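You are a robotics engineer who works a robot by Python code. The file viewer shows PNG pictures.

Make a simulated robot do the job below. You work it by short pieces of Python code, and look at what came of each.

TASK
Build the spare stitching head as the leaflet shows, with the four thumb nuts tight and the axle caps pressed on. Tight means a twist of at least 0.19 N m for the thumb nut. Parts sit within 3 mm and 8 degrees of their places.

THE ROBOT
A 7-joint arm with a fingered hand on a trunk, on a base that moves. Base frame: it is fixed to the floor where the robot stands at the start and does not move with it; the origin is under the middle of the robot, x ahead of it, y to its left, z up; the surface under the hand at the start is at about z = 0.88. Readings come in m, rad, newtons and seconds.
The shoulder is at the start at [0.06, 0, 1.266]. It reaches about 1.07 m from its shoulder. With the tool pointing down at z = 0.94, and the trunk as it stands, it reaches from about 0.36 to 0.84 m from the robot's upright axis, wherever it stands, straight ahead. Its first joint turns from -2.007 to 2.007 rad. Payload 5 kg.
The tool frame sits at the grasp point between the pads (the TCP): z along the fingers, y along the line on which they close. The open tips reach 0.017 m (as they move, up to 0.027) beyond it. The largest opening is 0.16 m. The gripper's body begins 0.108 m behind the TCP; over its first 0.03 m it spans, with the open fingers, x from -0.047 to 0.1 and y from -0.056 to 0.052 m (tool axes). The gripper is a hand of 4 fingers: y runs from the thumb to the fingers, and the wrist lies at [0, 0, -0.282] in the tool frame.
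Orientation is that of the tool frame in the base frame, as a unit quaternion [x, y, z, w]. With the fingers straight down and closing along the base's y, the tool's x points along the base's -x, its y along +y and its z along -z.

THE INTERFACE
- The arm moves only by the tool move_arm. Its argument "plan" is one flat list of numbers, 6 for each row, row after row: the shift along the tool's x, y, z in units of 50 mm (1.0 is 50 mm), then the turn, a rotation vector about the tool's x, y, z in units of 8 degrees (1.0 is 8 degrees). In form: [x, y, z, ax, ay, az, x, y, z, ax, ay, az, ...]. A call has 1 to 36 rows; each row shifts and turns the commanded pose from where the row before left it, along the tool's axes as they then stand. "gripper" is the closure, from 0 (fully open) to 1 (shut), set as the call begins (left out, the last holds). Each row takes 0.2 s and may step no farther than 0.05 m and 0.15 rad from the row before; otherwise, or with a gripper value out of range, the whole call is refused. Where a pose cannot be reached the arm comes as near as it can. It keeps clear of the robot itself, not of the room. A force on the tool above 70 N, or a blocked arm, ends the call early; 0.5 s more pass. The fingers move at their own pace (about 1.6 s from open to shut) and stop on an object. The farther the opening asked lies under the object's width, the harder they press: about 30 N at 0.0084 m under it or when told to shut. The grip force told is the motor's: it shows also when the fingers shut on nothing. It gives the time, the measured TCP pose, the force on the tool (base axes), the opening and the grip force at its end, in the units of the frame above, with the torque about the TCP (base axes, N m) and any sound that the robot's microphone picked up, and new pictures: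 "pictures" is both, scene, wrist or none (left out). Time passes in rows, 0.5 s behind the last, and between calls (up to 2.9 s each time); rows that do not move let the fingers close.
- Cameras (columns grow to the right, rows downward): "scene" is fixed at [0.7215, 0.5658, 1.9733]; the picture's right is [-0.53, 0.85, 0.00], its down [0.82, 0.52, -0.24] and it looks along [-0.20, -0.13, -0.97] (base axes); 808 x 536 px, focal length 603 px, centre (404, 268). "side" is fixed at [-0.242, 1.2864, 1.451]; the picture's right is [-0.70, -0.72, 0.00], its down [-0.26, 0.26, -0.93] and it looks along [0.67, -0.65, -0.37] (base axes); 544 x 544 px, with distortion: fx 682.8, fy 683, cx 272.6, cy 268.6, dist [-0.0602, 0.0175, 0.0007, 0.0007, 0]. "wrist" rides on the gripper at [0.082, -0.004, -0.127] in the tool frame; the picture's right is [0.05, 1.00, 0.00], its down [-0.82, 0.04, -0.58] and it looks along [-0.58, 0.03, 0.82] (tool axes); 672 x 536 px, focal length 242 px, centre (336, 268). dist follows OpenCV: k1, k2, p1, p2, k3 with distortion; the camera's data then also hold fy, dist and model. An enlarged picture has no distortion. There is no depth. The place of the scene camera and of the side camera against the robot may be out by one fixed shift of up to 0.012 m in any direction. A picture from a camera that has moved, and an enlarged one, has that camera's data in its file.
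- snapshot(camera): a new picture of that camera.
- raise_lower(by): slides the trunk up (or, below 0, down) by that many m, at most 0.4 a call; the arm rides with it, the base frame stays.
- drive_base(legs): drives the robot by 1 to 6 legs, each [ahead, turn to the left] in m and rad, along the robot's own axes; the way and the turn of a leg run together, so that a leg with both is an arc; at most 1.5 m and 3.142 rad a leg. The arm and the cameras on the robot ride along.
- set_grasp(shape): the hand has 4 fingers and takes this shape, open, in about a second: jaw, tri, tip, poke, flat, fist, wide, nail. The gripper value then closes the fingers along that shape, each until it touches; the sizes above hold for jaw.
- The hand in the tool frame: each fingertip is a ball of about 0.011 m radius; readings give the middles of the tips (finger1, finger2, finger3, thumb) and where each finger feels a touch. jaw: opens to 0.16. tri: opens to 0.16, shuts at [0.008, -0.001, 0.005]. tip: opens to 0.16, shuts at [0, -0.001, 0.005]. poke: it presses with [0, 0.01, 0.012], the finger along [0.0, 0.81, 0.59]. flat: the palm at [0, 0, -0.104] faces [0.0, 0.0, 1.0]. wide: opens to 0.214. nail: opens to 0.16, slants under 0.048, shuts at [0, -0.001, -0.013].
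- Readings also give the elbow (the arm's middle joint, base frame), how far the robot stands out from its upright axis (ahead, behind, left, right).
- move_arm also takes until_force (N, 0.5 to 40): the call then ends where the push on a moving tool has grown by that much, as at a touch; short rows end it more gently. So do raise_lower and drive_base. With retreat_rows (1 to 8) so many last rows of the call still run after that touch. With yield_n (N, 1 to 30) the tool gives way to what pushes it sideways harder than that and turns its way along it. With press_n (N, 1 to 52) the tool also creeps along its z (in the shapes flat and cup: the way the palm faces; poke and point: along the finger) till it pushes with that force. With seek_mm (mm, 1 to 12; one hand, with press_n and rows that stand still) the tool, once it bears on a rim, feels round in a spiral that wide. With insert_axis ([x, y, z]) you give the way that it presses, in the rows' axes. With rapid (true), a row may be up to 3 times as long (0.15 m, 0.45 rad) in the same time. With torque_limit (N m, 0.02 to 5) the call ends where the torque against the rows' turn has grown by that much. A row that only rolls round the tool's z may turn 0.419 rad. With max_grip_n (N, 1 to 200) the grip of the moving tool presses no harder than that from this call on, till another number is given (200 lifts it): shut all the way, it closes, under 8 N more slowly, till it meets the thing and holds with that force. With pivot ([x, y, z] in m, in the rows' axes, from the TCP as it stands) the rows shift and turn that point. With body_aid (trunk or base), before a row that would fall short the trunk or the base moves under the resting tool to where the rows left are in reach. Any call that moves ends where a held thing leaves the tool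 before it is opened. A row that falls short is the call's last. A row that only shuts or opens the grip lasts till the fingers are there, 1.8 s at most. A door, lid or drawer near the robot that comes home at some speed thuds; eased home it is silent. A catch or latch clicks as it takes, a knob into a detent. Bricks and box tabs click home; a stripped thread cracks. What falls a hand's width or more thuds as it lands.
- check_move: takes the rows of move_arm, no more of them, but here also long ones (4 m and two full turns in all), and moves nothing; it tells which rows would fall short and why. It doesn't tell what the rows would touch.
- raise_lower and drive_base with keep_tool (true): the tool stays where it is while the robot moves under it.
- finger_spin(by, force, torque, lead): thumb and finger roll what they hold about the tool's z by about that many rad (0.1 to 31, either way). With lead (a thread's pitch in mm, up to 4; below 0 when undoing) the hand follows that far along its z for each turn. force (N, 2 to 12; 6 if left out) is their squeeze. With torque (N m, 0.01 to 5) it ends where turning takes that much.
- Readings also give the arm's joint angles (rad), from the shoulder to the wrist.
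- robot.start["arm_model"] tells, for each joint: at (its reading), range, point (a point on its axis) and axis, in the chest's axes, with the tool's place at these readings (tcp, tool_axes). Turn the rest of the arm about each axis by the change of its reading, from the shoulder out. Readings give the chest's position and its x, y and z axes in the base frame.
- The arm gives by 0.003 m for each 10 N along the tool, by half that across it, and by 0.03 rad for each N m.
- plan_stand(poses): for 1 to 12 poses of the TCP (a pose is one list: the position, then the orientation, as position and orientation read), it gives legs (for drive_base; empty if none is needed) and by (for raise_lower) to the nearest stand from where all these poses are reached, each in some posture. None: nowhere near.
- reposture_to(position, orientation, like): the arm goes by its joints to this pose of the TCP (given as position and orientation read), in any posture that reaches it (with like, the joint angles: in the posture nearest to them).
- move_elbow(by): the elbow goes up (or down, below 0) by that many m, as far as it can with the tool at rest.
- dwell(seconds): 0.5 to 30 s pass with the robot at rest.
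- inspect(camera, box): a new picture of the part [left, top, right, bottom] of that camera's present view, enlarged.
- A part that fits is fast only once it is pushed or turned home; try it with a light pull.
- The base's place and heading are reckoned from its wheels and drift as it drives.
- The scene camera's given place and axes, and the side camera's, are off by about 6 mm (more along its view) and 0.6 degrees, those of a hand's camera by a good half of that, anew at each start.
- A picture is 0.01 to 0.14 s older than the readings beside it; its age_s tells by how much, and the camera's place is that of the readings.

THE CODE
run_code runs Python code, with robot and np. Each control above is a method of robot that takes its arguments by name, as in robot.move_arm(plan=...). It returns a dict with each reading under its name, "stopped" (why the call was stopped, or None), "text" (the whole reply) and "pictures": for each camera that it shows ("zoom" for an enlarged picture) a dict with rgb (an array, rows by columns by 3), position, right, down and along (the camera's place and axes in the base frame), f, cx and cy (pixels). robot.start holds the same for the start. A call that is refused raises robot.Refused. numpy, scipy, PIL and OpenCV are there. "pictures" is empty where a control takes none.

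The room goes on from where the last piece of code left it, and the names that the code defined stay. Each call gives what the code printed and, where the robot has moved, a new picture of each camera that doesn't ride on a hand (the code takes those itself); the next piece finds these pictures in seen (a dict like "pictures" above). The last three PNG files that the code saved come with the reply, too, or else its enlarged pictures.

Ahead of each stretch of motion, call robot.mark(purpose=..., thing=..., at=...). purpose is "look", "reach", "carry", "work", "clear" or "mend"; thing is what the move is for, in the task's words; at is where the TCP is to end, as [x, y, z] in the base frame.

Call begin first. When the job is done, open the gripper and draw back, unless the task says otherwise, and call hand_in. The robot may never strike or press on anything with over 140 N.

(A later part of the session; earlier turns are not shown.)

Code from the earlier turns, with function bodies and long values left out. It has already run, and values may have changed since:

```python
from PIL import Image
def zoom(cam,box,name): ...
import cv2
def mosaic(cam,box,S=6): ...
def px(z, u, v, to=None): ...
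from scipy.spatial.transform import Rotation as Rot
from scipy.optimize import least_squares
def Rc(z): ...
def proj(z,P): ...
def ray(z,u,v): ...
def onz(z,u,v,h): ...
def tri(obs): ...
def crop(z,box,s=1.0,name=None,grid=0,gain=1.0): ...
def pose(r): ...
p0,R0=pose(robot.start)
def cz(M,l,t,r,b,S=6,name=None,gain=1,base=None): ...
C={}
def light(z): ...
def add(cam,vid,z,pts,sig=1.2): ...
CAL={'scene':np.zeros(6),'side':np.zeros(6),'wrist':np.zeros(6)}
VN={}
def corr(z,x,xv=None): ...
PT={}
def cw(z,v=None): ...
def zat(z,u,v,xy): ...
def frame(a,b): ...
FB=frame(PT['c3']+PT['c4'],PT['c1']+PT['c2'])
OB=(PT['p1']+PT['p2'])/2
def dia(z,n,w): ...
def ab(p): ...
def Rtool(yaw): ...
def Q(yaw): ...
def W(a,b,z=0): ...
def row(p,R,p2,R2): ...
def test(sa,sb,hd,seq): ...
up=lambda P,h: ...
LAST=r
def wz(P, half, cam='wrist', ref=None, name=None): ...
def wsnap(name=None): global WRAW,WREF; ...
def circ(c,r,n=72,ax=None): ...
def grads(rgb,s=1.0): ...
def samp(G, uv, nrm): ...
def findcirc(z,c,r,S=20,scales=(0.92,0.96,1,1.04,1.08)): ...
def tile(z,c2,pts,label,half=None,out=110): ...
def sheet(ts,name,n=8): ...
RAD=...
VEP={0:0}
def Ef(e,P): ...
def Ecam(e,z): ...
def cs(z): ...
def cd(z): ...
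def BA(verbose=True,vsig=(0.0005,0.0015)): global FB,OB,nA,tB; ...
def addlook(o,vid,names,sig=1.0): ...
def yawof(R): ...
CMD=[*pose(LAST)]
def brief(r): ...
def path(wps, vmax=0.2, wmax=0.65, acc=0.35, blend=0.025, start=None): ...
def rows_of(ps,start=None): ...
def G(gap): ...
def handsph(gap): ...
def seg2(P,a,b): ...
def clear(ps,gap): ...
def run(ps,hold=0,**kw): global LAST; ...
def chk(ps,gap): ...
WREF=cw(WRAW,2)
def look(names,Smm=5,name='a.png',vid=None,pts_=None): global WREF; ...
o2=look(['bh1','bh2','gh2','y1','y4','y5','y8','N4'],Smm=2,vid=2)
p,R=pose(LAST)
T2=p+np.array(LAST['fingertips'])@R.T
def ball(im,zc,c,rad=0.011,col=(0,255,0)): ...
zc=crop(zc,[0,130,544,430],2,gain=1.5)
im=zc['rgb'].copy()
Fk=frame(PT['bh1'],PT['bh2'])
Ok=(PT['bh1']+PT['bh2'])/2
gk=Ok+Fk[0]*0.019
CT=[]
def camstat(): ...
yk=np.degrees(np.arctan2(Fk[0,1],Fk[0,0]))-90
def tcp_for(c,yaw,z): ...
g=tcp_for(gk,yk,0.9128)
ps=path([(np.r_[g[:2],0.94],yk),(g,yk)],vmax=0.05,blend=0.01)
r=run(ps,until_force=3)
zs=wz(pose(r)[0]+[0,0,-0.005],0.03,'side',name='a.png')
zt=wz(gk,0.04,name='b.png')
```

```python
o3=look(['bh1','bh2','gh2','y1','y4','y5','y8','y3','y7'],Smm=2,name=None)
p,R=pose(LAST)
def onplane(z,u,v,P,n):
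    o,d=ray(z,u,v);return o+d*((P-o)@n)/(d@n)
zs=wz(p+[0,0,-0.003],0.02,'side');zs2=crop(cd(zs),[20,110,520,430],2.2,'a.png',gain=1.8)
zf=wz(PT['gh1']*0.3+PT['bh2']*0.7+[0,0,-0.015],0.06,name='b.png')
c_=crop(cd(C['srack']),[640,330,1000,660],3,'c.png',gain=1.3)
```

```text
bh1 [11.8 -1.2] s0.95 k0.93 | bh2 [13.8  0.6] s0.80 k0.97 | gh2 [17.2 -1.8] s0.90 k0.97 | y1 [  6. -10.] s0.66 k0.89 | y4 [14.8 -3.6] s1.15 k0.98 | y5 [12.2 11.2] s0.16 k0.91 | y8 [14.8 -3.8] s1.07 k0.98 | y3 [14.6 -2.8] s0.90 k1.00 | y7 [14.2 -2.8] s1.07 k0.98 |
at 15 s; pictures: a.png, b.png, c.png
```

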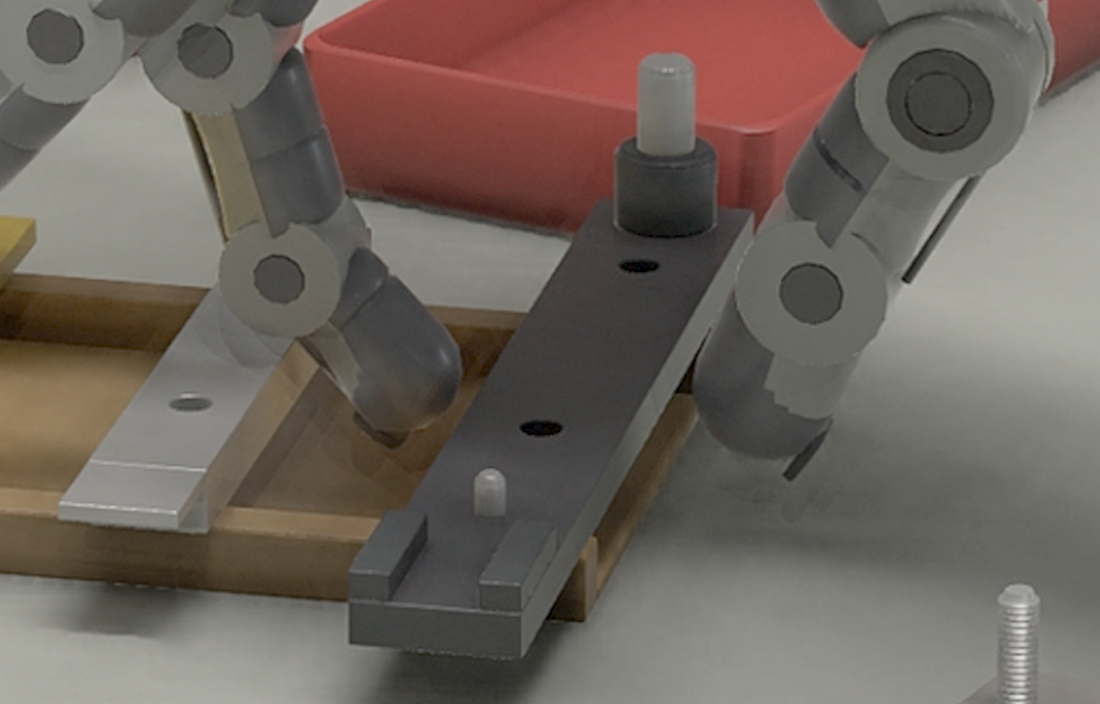

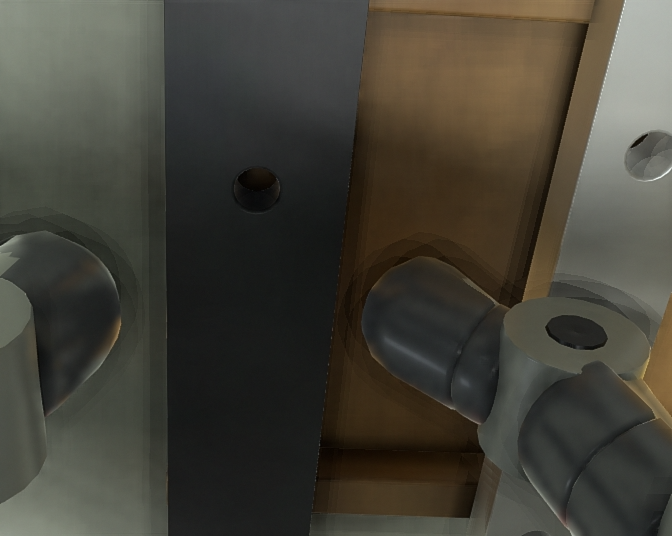

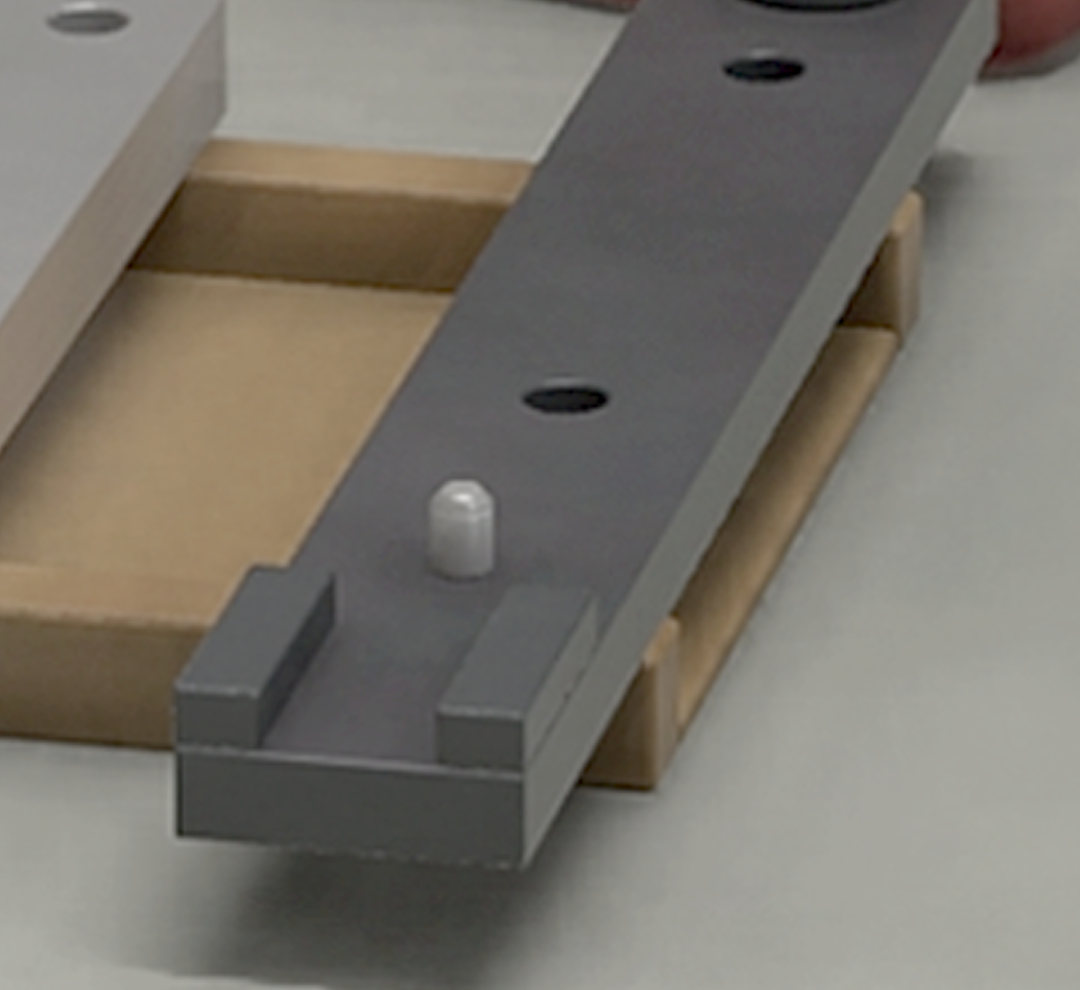

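```python
def flook(cam,names,Smm=2,name=None,pts_=None):
    out={};ts=[]
    for n in names:
        P=PT[n] if pts_ is None or n not in pts_ else pts_[n]
        z=wz(P,0.005,cam);zc=cs(z) if cam=='scene' else cd(z);dep=(P-zc['position'])@zc['along']
        c2,s,k,pts=findcirc(zc,P,RAD[n]/1000,S=int(Smm/1000/dep*z['f']))
        out[n]=(light(z),c2,s,k,c2-proj(zc,P));ts.append(tile(z,c2,pts,n))
        print(n,out[n][4].round(1),'s%.2f k%.2f'%(s,k),end=' | ')
    print()
    if name: sheet(ts,name)
    return out
f=flook('scene',['y5','y8','y7','y6','y4','h_fr','h_nl'])
f=flook('side',['bh1','bh2','gh2','y8','y4','h_fr','h_nl'])
for uv,n in [((790,478),'thumb nail'),((394,446),'finger nail')]: print(n,R.T@(onplane(zs2,*uv,p,R[:,0])-p))
print(CT[0][0],CT[1][0],CT[2][0])
def pnp(o,names,prior=(0.002,0.004),P_=None):
    def res(x):
        return np.concatenate([(proj(corr(o[n][0],CAL['wrist'],x),(P_ or PT)[n])-o[n][1])/1.0 for n in names]+[x/([prior[0]]*3+[prior[1]]*3)])
    s=least_squares(res,np.zeros(6),x_scale=1e-3,loss='soft_l1');print('pnp',(s.x*1000).round(2),'res',s.fun[:-6].round(1));return s.x
x3=pnp(o3,['bh1','bh2','gh2','y4','y8','y3','y7'])
print(cw(WRAW)['position'],corr(WRAW,CAL['wrist'],x3)['position'])
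```

```text
y5 [0.4 0.6] s1.42 k1.02 | y8 [0.4 1. ] s1.51 k1.02 | y7 [0.2 1. ] s1.43 k1.00 | y6 [0.4 1. ] s1.36 k1.01 | y4 [0.6 0.8] s1.47 k1.02 | h_fr [0.4 1. ] s1.80 k1.03 | h_nl [0.4 0.8] s1.79 k1.03 | 
bh1 [0.4 0.4] s1.13 k0.90 | bh2 [0.4 0.2] s1.18 k0.91 | gh2 [-1.  1.] s1.18 k0.89 | y8 [0.  0.4] s1.60 k0.93 | y4 [0.2 0.6] s1.51 k0.92 | h_fr [0.8 0.4] s1.50 k0.94 | h_nl [1. 1.] s1.50 k0.93 | 
thumb nail [ 0.     -0.039   0.0198]
finger nail [0.     0.029  0.0197]
[ 0.083  -0.0058 -0.1263] [ 0.0815 -0.0047 -0.1263] [ 0.0818 -0.004  -0.1273]
pnp [-1.52  0.03  0.    0.19 -0.14 -1.79] res [ 0.1  0.7  0.7 -1.2 -2.1  0.2  0.7  0.7  0.3 -0.  -0.4  0.1 -0.3 -0.7]
[0.7157 0.3499 1.0449] [0.7145 0.349  1.0449]
at 15 s; pictures: 218_zoom.png, 219_zoom.png, 220_zoom.png
```

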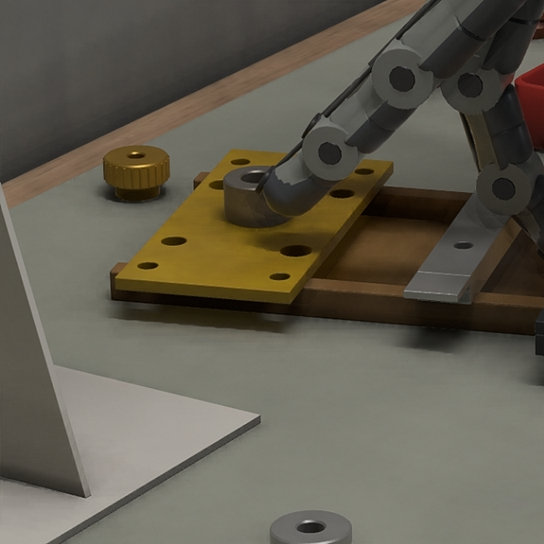

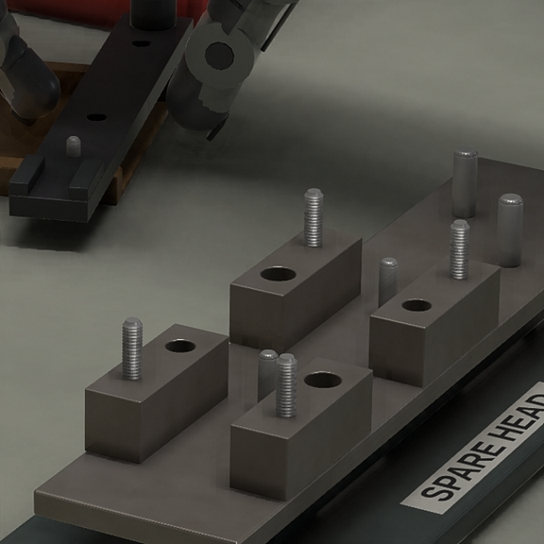

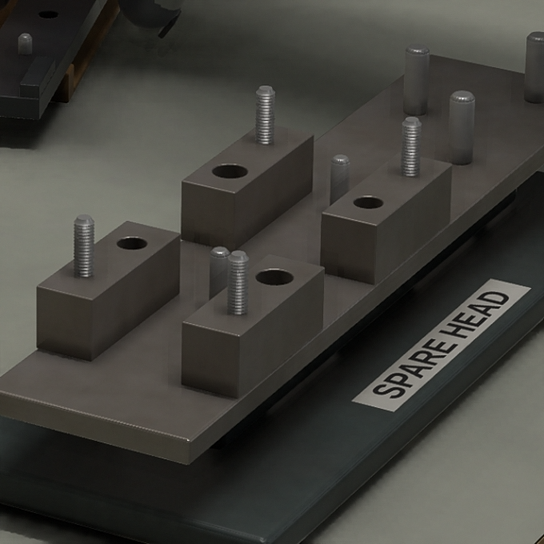

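```python
def Rt(yaw,tx=0): return Rtool(yaw)@Rot.from_euler('x',tx,degrees=True).as_matrix()
def yawof(R): return np.degrees(np.arctan2(R[1,0],R[0,0]))-90
def tiltof(R): return np.degrees(np.arcsin(-R[2,1]))
def path(wps,vmax=0.2,wmax=0.65,acc=0.35,blend=0.025,start=None):
    p,R=start or CMD
    X=[np.r_[p,np.radians(yawof(R)),np.radians(tiltof(R))]]
    for wp in wps:
        y=np.radians(wp[1]); y=X[-1][3]+(y-X[-1][3]+np.pi)%(2*np.pi)-np.pi; X.append(np.r_[wp[0],y,np.radians(wp[2]) if len(wp)>2 else 0])
    X=np.array(X);w=np.array([1,1,1,vmax/wmax,vmax/wmax]);L=np.linalg.norm(np.diff(X,axis=0)*w,axis=1)
    pts=[X[0]]
    for i in range(1,len(X)-1):
        ka,kb=(1,2) if L[i]>L[i-1] else (2,1)
        a=X[i]+(X[i-1]-X[i])*min(0.5,ka*blend/max(L[i-1],1e-9));b=X[i]+(X[i+1]-X[i])*min(0.5,kb*blend/max(L[i],1e-9))
        pts+=[(1-t)**2*a+2*t*(1-t)*X[i]+t*t*b for t in np.linspace(0,1,15)]
    pts=np.array(pts+[X[-1]]);s=np.r_[0,np.cumsum(np.linalg.norm(np.diff(pts,axis=0)*w,axis=1))];S=max(s[-1],1e-9)
    v=min(vmax,np.sqrt(S*acc));Tt=S/v+v/acc;n=max(1,int(np.ceil(Tt/0.2)));ta=v/acc
    t=np.linspace(0,Tt,n+1)[1:]
    ss=np.where(t<ta,0.5*acc*t*t,np.where(t>Tt-ta,S-0.5*acc*(Tt-t)**2,0.5*acc*ta*ta+v*(t-ta)))
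    Y=np.array([np.interp(ss,s,pts[:,k]) for k in range(5)]).T
    rest=Rot.from_matrix(R@Rt(yawof(R),tiltof(R)).T).as_rotvec()
    return [(y[:3],Rot.from_rotvec(rest*(1-si/S)).as_matrix()@Rt(np.degrees(y[3]),np.degrees(y[4]))) for y,si in zip(Y,ss)]
TX=-4.3
p=CMD[0].copy()
g=p+Rtool(yk)[:,1]*0.0003+[0,0,-0.0036]
# fingers narrow first (they need about 0.1 s), then the lean and the last step down
ps=path([(g,yk,TX)],vmax=0.02,wmax=0.15)
ps=[(CMD[0].copy(),CMD[1].copy())]+ps
r=run(ps,gripper=G(0.0325),until_force=4)
p,R=pose(r);T2=p+np.array(r['fingertips'])@R.T;print(T2[[1,3]])
zs=wz(p+[0,0,-0.003],0.02,'side');zs2=crop(cd(zs),[20,110,520,430],2.0,'a.png',gain=1.8)
```

```text
t 16.3 pos [0.7611 0.2826 0.9153] yaw 32.98 tilt [62. 43.] F [0.0, 0.9, -0.3] T [0.0, 0.02, -0.04] gap 0.0335 grip 0.1 | read-cmd mm [-1.2  0.2  2. ] 
  tips [0.0, 0.0274, 0.0057] [-0.0002, -0.029, 0.0039] q [0.059, 0.791, -0.068, 1.805, 0.04, 0.567, -0.85] chest z 1.2665 ["joints allow a turn about the tool's z of: [4.887, -2.967]"]
[[0.7844 0.2977 0.9117]
 [0.7372 0.2669 0.9092]]
at 16 s; pictures: scene, side, a.png
```

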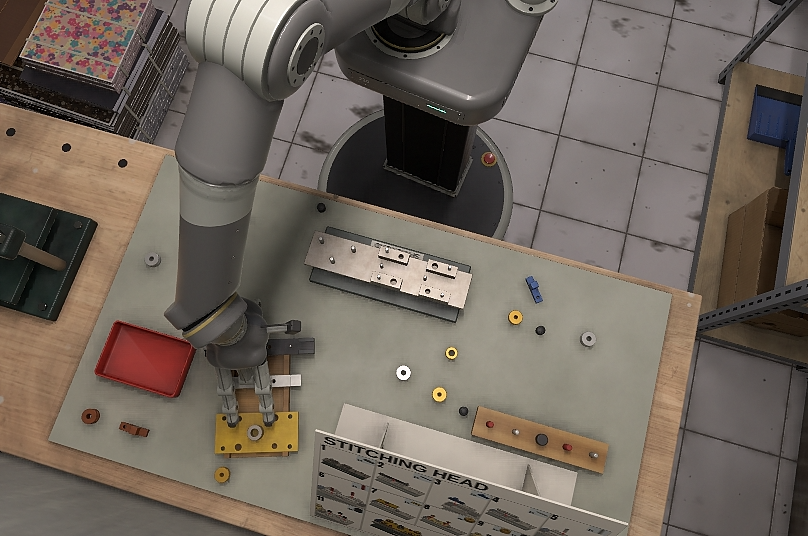

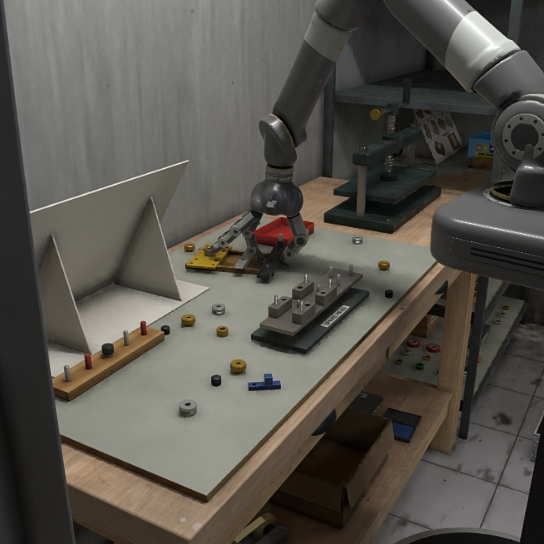

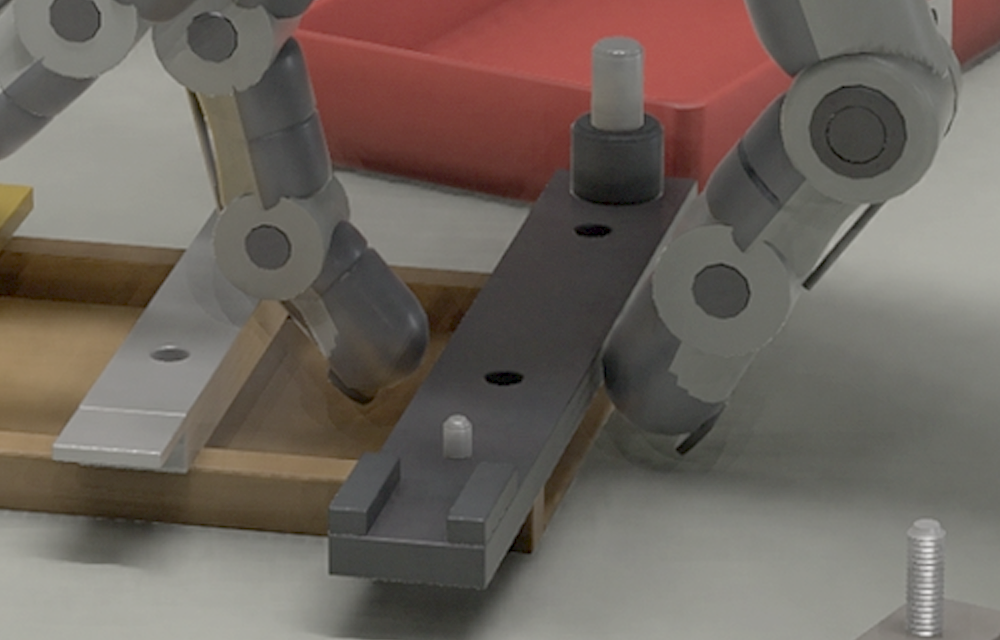

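```python
CIT=np.array([0.082,-0.0043,-0.1268])
def camR():
    u,s,vt=np.linalg.svd(np.mean([c[1] for c in CT],0));return u@vt
def toolfrom(zc):
    # zc: corrected wrist camera in the world -> tool pose
    Rr=camR();ct=corr(dict(position=CIT,right=Rr[0],down=Rr[1],along=Rr[2]),CAL['wrist'])
    R=Rc(zc).T@Rc(ct);return np.array(zc['position'])-R@ct['position'],R
VIEW={}
def pnp(o,names,prior=(0.0012,0.003),P_=None,quiet=False):
    def res(x):
        return np.concatenate([(proj(corr(o[n][0],CAL['wrist'],x),(P_ or PT)[n])-o[n][1])/1.0 for n in names]+[x/([prior[0]]*3+[prior[1]]*3)])
    s=least_squares(res,np.zeros(6),x_scale=1e-3,loss='soft_l1')
    if not quiet: print('pnp',(s.x*1000).round(2),'res',s.fun[:-6].round(1))
    return s.x
def truepose(o,names,**kw):
    global TP,WREF
    x=pnp(o,names,**kw);VN['now']=x;WREF=cw(WRAW,'now');TP=toolfrom(WREF);p,R=pose(LAST)
    print('true tcp',TP[0],'yaw %.2f tx %.2f pitch %.2f'%(yawof(TP[1]),tiltof(TP[1]),np.degrees(TP[1][2,0])),'true-read',((TP[0]-p)*1000).round(1),'true-cmd',((TP[0]-CMD[0])*1000).round(1));return TP
print('before',toolfrom(corr(o3['bh1'][0],CAL['wrist'],x3))[0])
o4=look(['bh1','bh2','gh2','y4','y8','y3','y7'],Smm=3,name=None);camstat()
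p,R=truepose(o4,list(o4))
print(p+np.array(LAST['fingertips'])@R.T)
print(CT[-1][0])
zc=cd(zs);im=zs2['rgb'].copy()
for c in (p+np.array(LAST['fingertips'])@R.T)[[1,3]]: ball(im,zs2,c)
Image.fromarray(im).save('a.png')
for uv,n in [((681,454),'thumb nail'),((364,402),'finger nail')]: print(n,onplane(zs2,*uv,p,R[:,0]))
```

```text
before [0.7613 0.2812 0.9175]
bh1 [-15.2   4.8] s0.95 k0.92 | bh2 [-20.6   8.6] s0.80 k0.97 | gh2 [9.6 7.2] s0.83 k0.97 | y4 [0.2 6.2] s1.22 k0.97 | y8 [1.2 5.8] s1.11 k0.98 | y3 [1.2 6.6] s0.95 k1.00 | y7 [1.8 5.6] s1.08 k0.97 | 
pnp [ 1.08 -1.37  1.99  2.14 -3.43  0.66] res [  1.2   6.    4.3  -1.3 -17.8   0.1   0.2  -1.8   2.8  -0.3  -3.4   0.4  -1.2   1.8]
true tcp [0.7636 0.2824 0.912 ] yaw 33.15 tx -4.48 pitch -0.06 true-read [ 2.5 -0.2 -3.3] true-cmd [ 1.4  0.  -1.3]
[[0.8491 0.3737 0.9343]
 [0.7869 0.2976 0.9084]
 [0.8819 0.3239 0.9346]
 [0.7398 0.2666 0.9058]]
[ 0.0808 -0.0042 -0.1255]
thumb nail [0.7357 0.2641 0.8899]
finger nail [0.7859 0.2969 0.8952]
at 16 s; pictures: a.png
```

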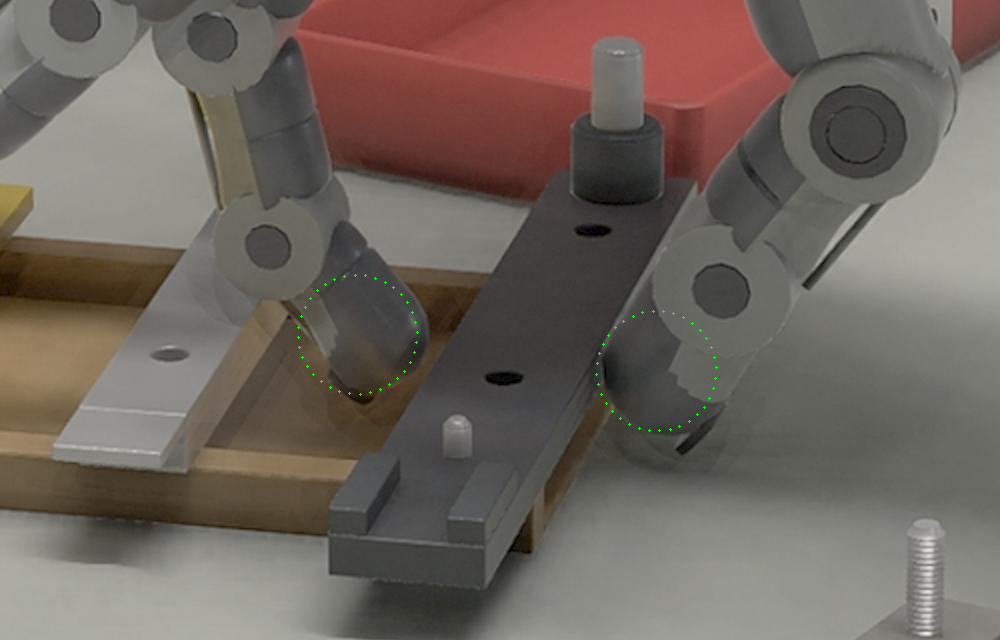

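```python
o4=look(['bh1','bh2','gh2','y1','y2','y4','y5','y6','y8','y3','y7','boss'],Smm=3,name='b.png')
p,R=truepose(o4,['y4','y8','y3','y7'])
print(p+np.array(LAST['fingertips'])@R.T)
for n in ['bh1','bh2','gh2']: print(n,(Fk@(onz(cw(o4[n][0],'now'),*o4[n][1],PT[n][2])-PT[n])*1000).round(1))
f=flook('side',['bh1','bh2','gh2','y8','y4'],Smm=4)
im=zs2['rgb'].copy()
for c in (p+np.array(LAST['fingertips'])@R.T)[[1,3]]: ball(im,zs2,c)
Image.fromarray(im).save('a.png')
for uv,n in [((681,454),'thumb nail'),((364,402),'finger nail')]: print(n,onplane(zs2,*uv,p,R[:,0]))
zt=wz(gk,0.04,name='c.png')
```

```text
bh1 [-15.2   4.8] s0.97 k0.92 | bh2 [-20.6   8.6] s0.80 k0.97 | gh2 [9.6 7.2] s0.83 k0.97 | y1 [-0.2 17.8] s0.66 k0.89 | y2 [1.8 4.4] s1.04 k0.95 | y4 [0.2 6.2] s1.17 k0.97 | y5 [-12.8 -15.4] s0.36 k0.89 | y6 [ 18.4 -22. ] s0.19 k1.10 | y8 [1.2 5.8] s1.12 k0.98 | y3 [1.6 6.2] s0.95 k1.00 | y7 [1.8 5.6] s1.08 k0.97 | boss [-25.6  21.2] s0.39 k0.90 | 
pnp [ 0.03 -0.43  0.01 -1.74  0.87 -0.54] res [ 0.5  0.2  0.1  0.  -0.5 -0.2 -0.1 -0.1]
true tcp [0.7617 0.282  0.9137] yaw 32.97 tx -4.31 pitch 0.17 true-read [ 0.6 -0.6 -1.6] true-cmd [-0.6 -0.3  0.4]
[[0.8475 0.3731 0.9358]
 [0.7849 0.2972 0.9101]
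 [0.8801 0.3232 0.9358]
 [0.7377 0.2663 0.9076]]
bh1 [0.3 2.1 0. ]
bh2 [-0.2  2.1  0. ]
gh2 [-0.  -0.9  0. ]
bh1 [6.2 0.8] s1.11 k0.89 | bh2 [6.2 0.8] s1.18 k0.93 | gh2 [-2.6  0.8] s1.19 k0.89 | y8 [0.2 0.4] s1.59 k0.94 | y4 [0.4 0.6] s1.53 k0.92 | 
thumb nail [0.735  0.2648 0.8903]
finger nail [0.7854 0.2975 0.8955]
at 16 s; pictures: b.png, a.png, c.png
```

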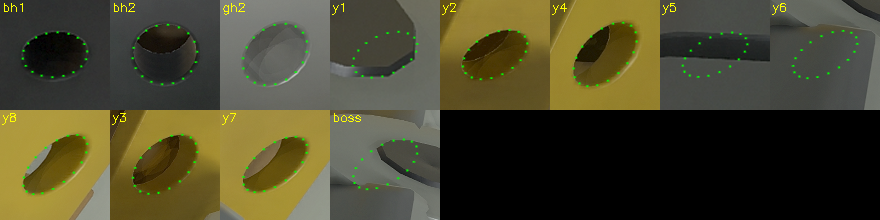

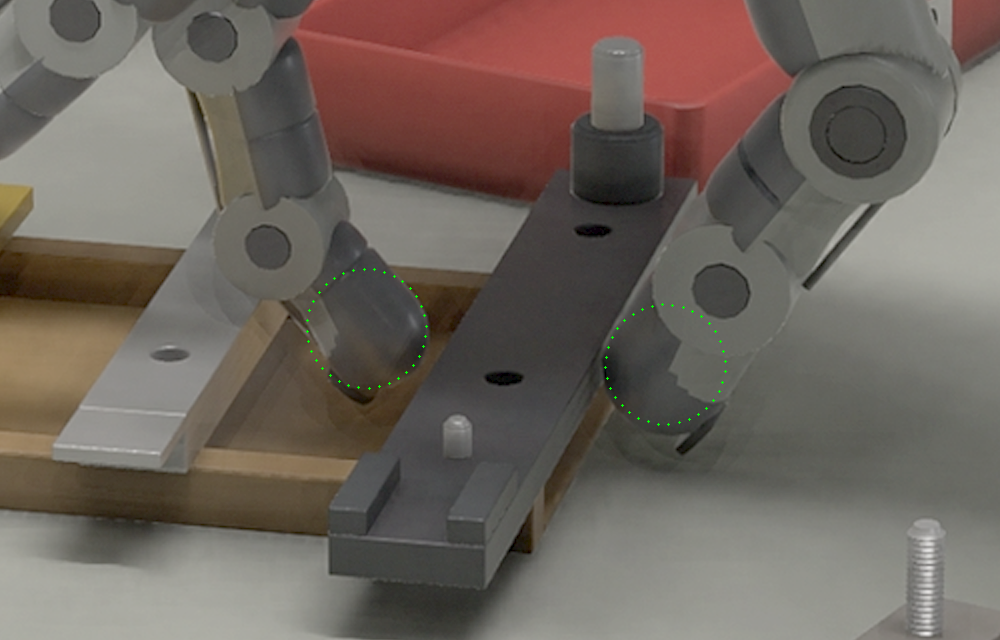

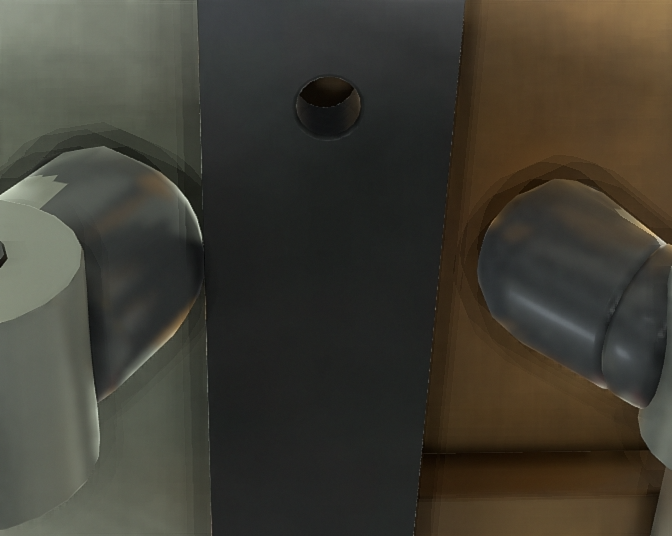

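```python
for n,d in [('gh1',-0.0009),('gh2',-0.0009)]: PT[n+'_']=PT[n]+Fk[1]*d
TX=-3.3
g=CMD[0]-Rtool(yk)[:,1]*0.0027+[0,0,-0.0005]
r=run(path([(g,yk,TX)],vmax=0.02,wmax=0.15))
r=run([],hold=1,gripper=1.0,max_grip_n=25)
p,R=pose(r)
zs=wz(p+[0,0,-0.003],0.02,'side');zs2=crop(cd(zs),[20,110,520,430],2.0,'a.png',gain=1.8)
wsnap();zt=wz(gk,0.04,name='c.png')
```

```text
t 17.2 pos [0.7594 0.282  0.913 ] yaw 33.03 tilt [49. 32.] F [0.2, -0.6, 0.5] T [-0.02, -0.03, 0.0] gap 0.0336 grip 0.1 | read-cmd mm [-0.6  1.1  0.2] 
  tips [0.0, 0.0274, 0.0057] [-0.0002, -0.029, 0.0039] q [0.051, 0.794, -0.077, 1.801, 0.03, 0.583, -0.846] chest z 1.2665 ["joints allow a turn about the tool's z of: [4.887, -2.793]"]
t 19.2 pos [0.7597 0.2823 0.913 ] yaw 33.03 tilt [49. 35.] F [-0.3, 0.2, 0.0] T [0.0, 0.02, 0.01] gap 0.0240 grip 24.6 | read-cmd mm [-0.3  1.4  0.2] 
  tips [0.0, 0.0222, 0.0061] [0.0001, -0.0227, 0.0033] q [0.051, 0.794, -0.077, 1.801, 0.03, 0.585, -0.846] chest z 1.2665 ['mean force: [-0.1, -0.09, 0.01]', 'touch: [-, [0.0006, 0.0143, 0.006], -, [0.0003, -0.0143, 0.0037]]', "joints allow a turn about the tool's z of: [4.887, -2.793]"]
at 19 s; pictures: scene, side, a.png, c.png
```

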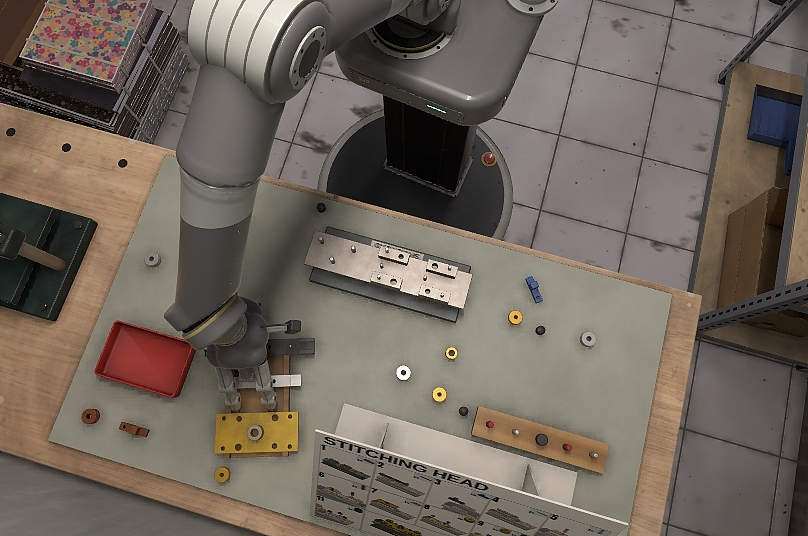

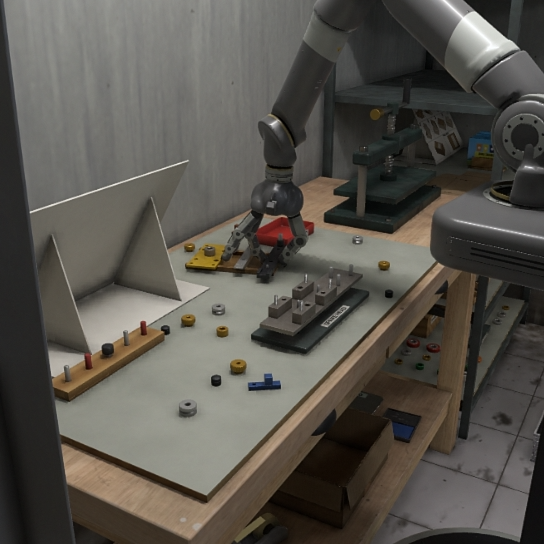

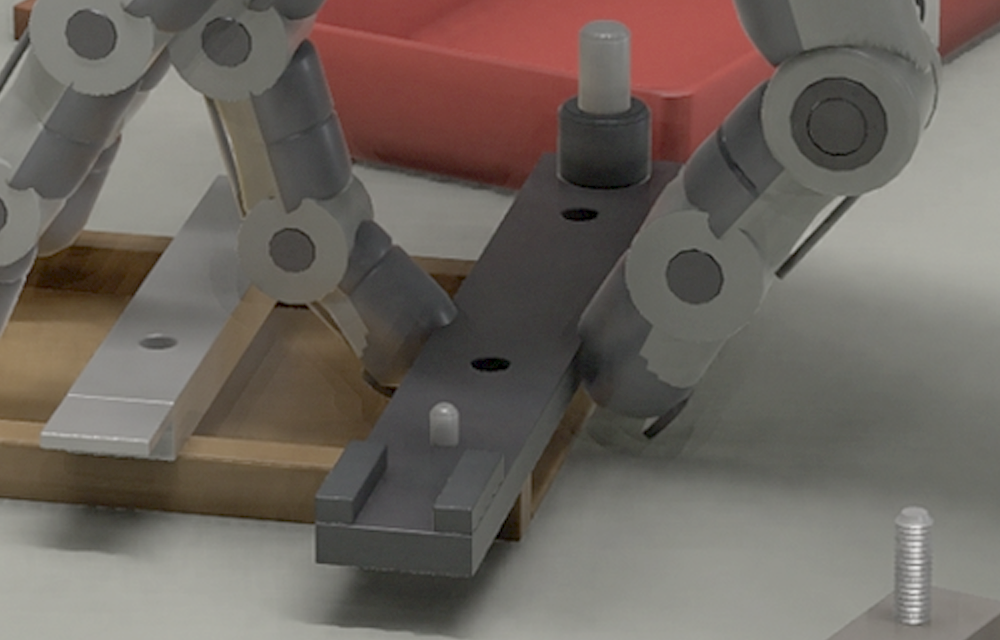

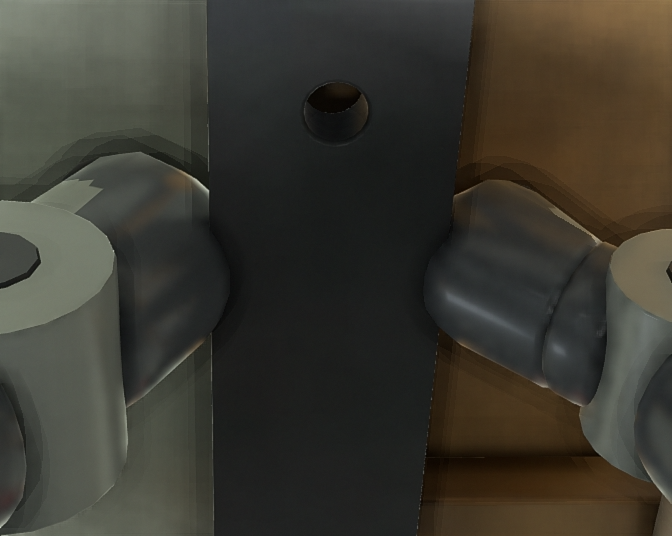

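```python
print(LAST['fingertips'])
p,R=CMD
print(p+np.array(LAST['fingertips'])@R.T)
f=flook('side',['gh2','y8','y4'],Smm=4)
```

```text
[[0.0295, 0.1002, 0.0027], [0.0, 0.0222, 0.0061], [-0.0305, 0.0998, 0.002], [0.0001, -0.0227, 0.0033]]
[[0.828  0.3601 0.9159]
 [0.7789 0.2931 0.908 ]
 [0.8603 0.3095 0.9165]
 [0.7411 0.2688 0.9082]]
gh2 [-2.2  0.8] s1.12 k0.89 | y8 [0.2 0.4] s1.59 k0.94 | y4 [0.4 0.4] s1.56 k0.92 |
at 19 s; pictures: 257_zoom.png, 258_zoom.png, 259_zoom.png
```

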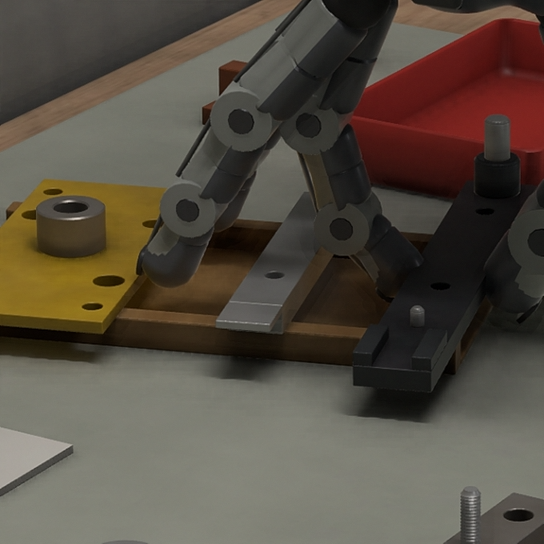

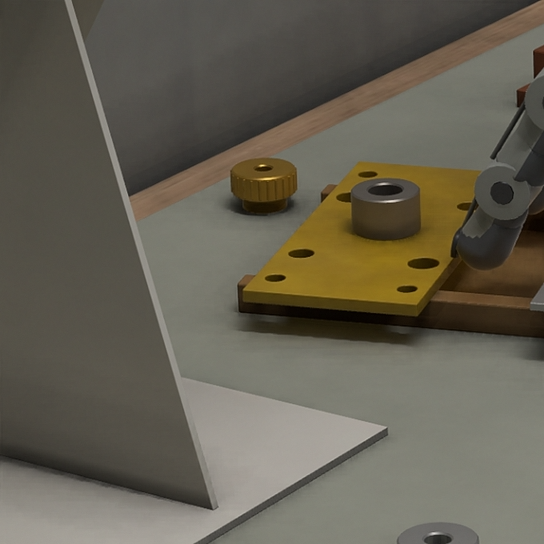

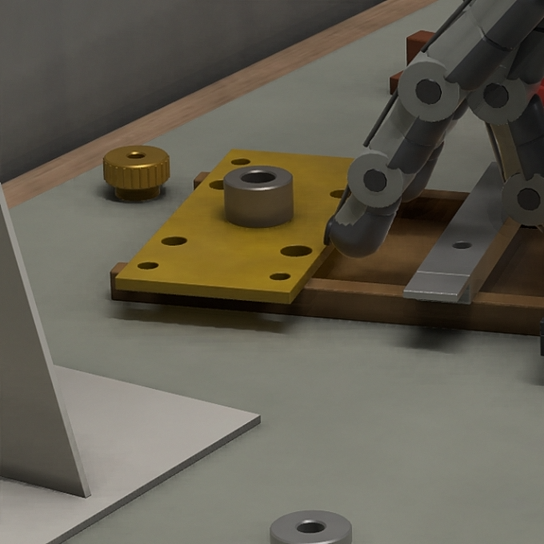

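```python
robot.mark(purpose='carry',thing='black bar',at=[float(x) for x in OB+FB[0]*0.019+[0,0,0.022]])
r=run(path([(CMD[0]+[0,0,0.03],yk,TX)],vmax=0.06))
print(r['fingertips'])
p,R=pose(r)
zs=wz(p+[0,0,-0.003],0.045,'side',name='a.png')
wsnap('b.png');camstat()
```

```text
t 21.0 pos [0.7603 0.2814 0.945 ] yaw 33.03 tilt [49. 32.] F [-0.3, 0.5, -4.4] T [0.02, 0.01, 0.01] gap 0.0240 grip 25.7 | read-cmd mm [0.3 0.5 2.2] 
  tips [0.0, 0.0222, 0.0061] [0.0001, -0.0227, 0.0033] q [0.044, 0.733, -0.086, 1.812, 0.003, 0.644, -0.852] chest z 1.2665 ['touch: [-, [-0.0002, 0.0141, 0.0046], -, [-0.0002, -0.0144, 0.0031]]', "joints allow a turn about the tool's z of: [4.887, -2.793]"]
[[0.0292, 0.0946, 0.0039], [0.0, 0.0222, 0.0061], [-0.0302, 0.0952, 0.0032], [0.0001, -0.0227, 0.0033]]
at 21 s; pictures: scene, side, a.png, b.png
```

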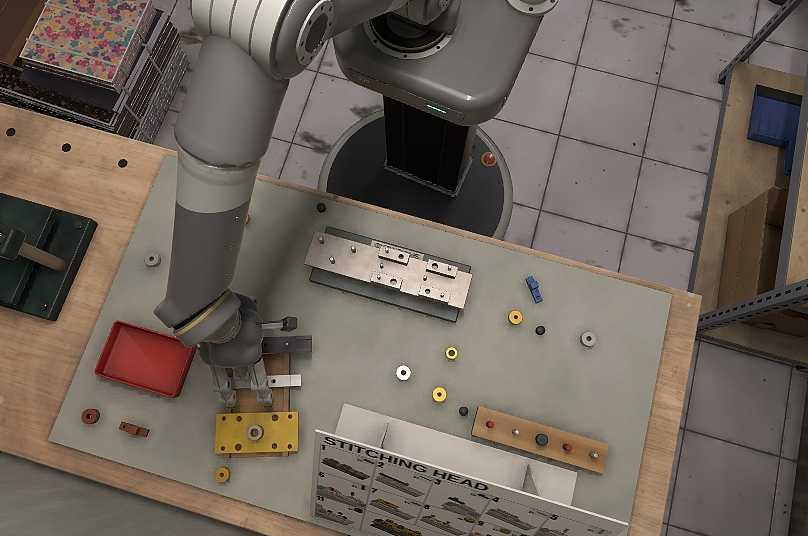

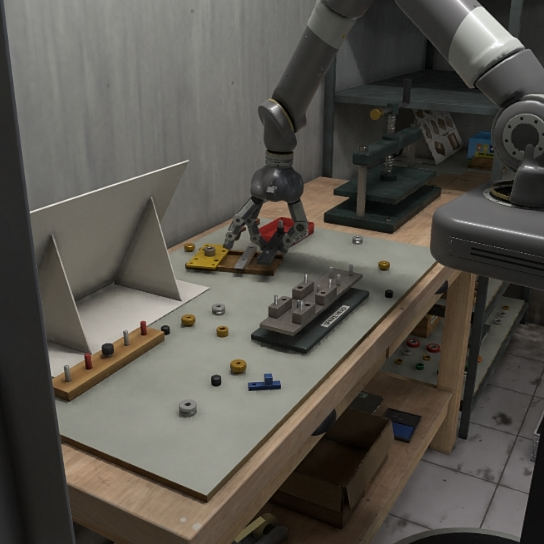

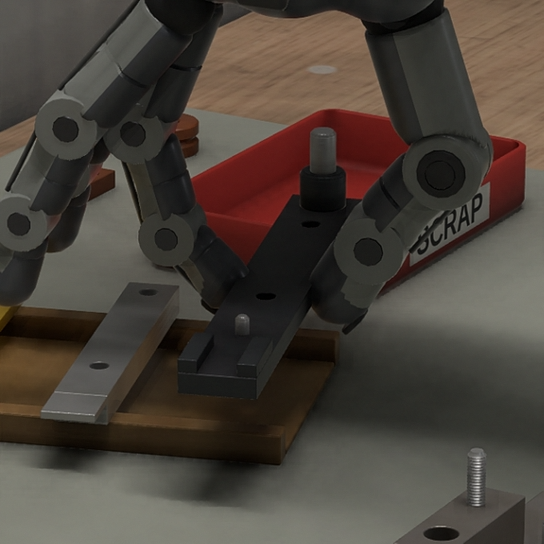

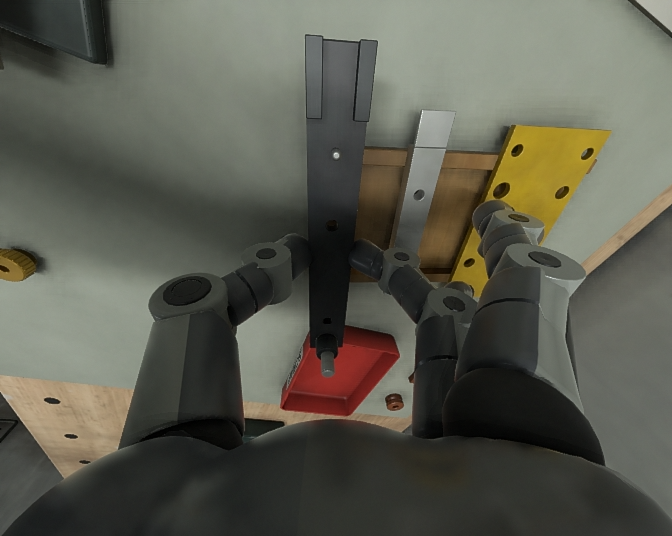

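```python
yb=np.degrees(np.arctan2(FB[0,1],FB[0,0]))-90
def Bw(u,v,z=0): return OB+np.array([u,v,z])@FB/1000
hov=np.r_[Bw(19,0)[:2],0.970]
ps=path([(np.r_[CMD[0][:2]+(hov-CMD[0])[:2]*0.25,1.0],yk-4,TX),(np.r_[hov[:2],1.005],yb,TX),(hov,yb,TX)],vmax=0.15,blend=0.02);chk(ps,0.028)
r=run(ps)
p,R=CMD
pp={'bh1':p+Rtool(yb)@[-0.0586,0,0.002],'bh2':p+Rtool(yb)@[0.0206,0,0.002]}
o5=look(['h_nl','h_fl','h_nr','h_fr','bh1','bh2','ring','R2','N3','N2'],Smm=4,pts_=pp);camstat()
wsnap('b.png')
zs=wz(p,0.07,'side',name='c.png')
```

```text
rows 14 leaflet clearance 0.088 every row is in reach
t 24.1 pos [0.5084 0.452  0.9717] yaw 15.63 tilt [53. 20.] F [0.1, 0.0, -4.0] T [0.0, -0.03, 0.02] gap 0.0240 grip 24.4 | read-cmd mm [-1.1 -0.7  1.7] 
  tips [-0.0006, 0.0207, 0.0058] [0.0001, -0.0227, 0.0033] q [-0.59, 0.38, -0.161, 2.429, 0.086, 0.33, 0.065] chest z 1.2665 ['touch: [-, [0.0005, 0.0141, 0.0049], -, [0.0003, -0.0133, 0.0036]]', "joints allow a turn about the tool's z of: [4.189, -4.189]"]
h_nl [3.  8.8] s1.01 k1.02 | h_fl [3.2 9.4] s0.61 k0.97 | h_nr [ 8. 12.] s0.54 k0.89 | h_fr [3.6 6.6] s0.67 k0.97 | bh1 [ 3.8 21.6] s1.10 k0.96 | bh2 [-0.8 13.4] s1.10 k0.94 | ring [-1.   6.2] s0.85 k0.92 | R2 [0.8 2.6] s1.15 k0.93 | N2 [1.2 4. ] s1.24 k0.89 |
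at 24 s; pictures: scene, side, a.png, b.png, c.png
```

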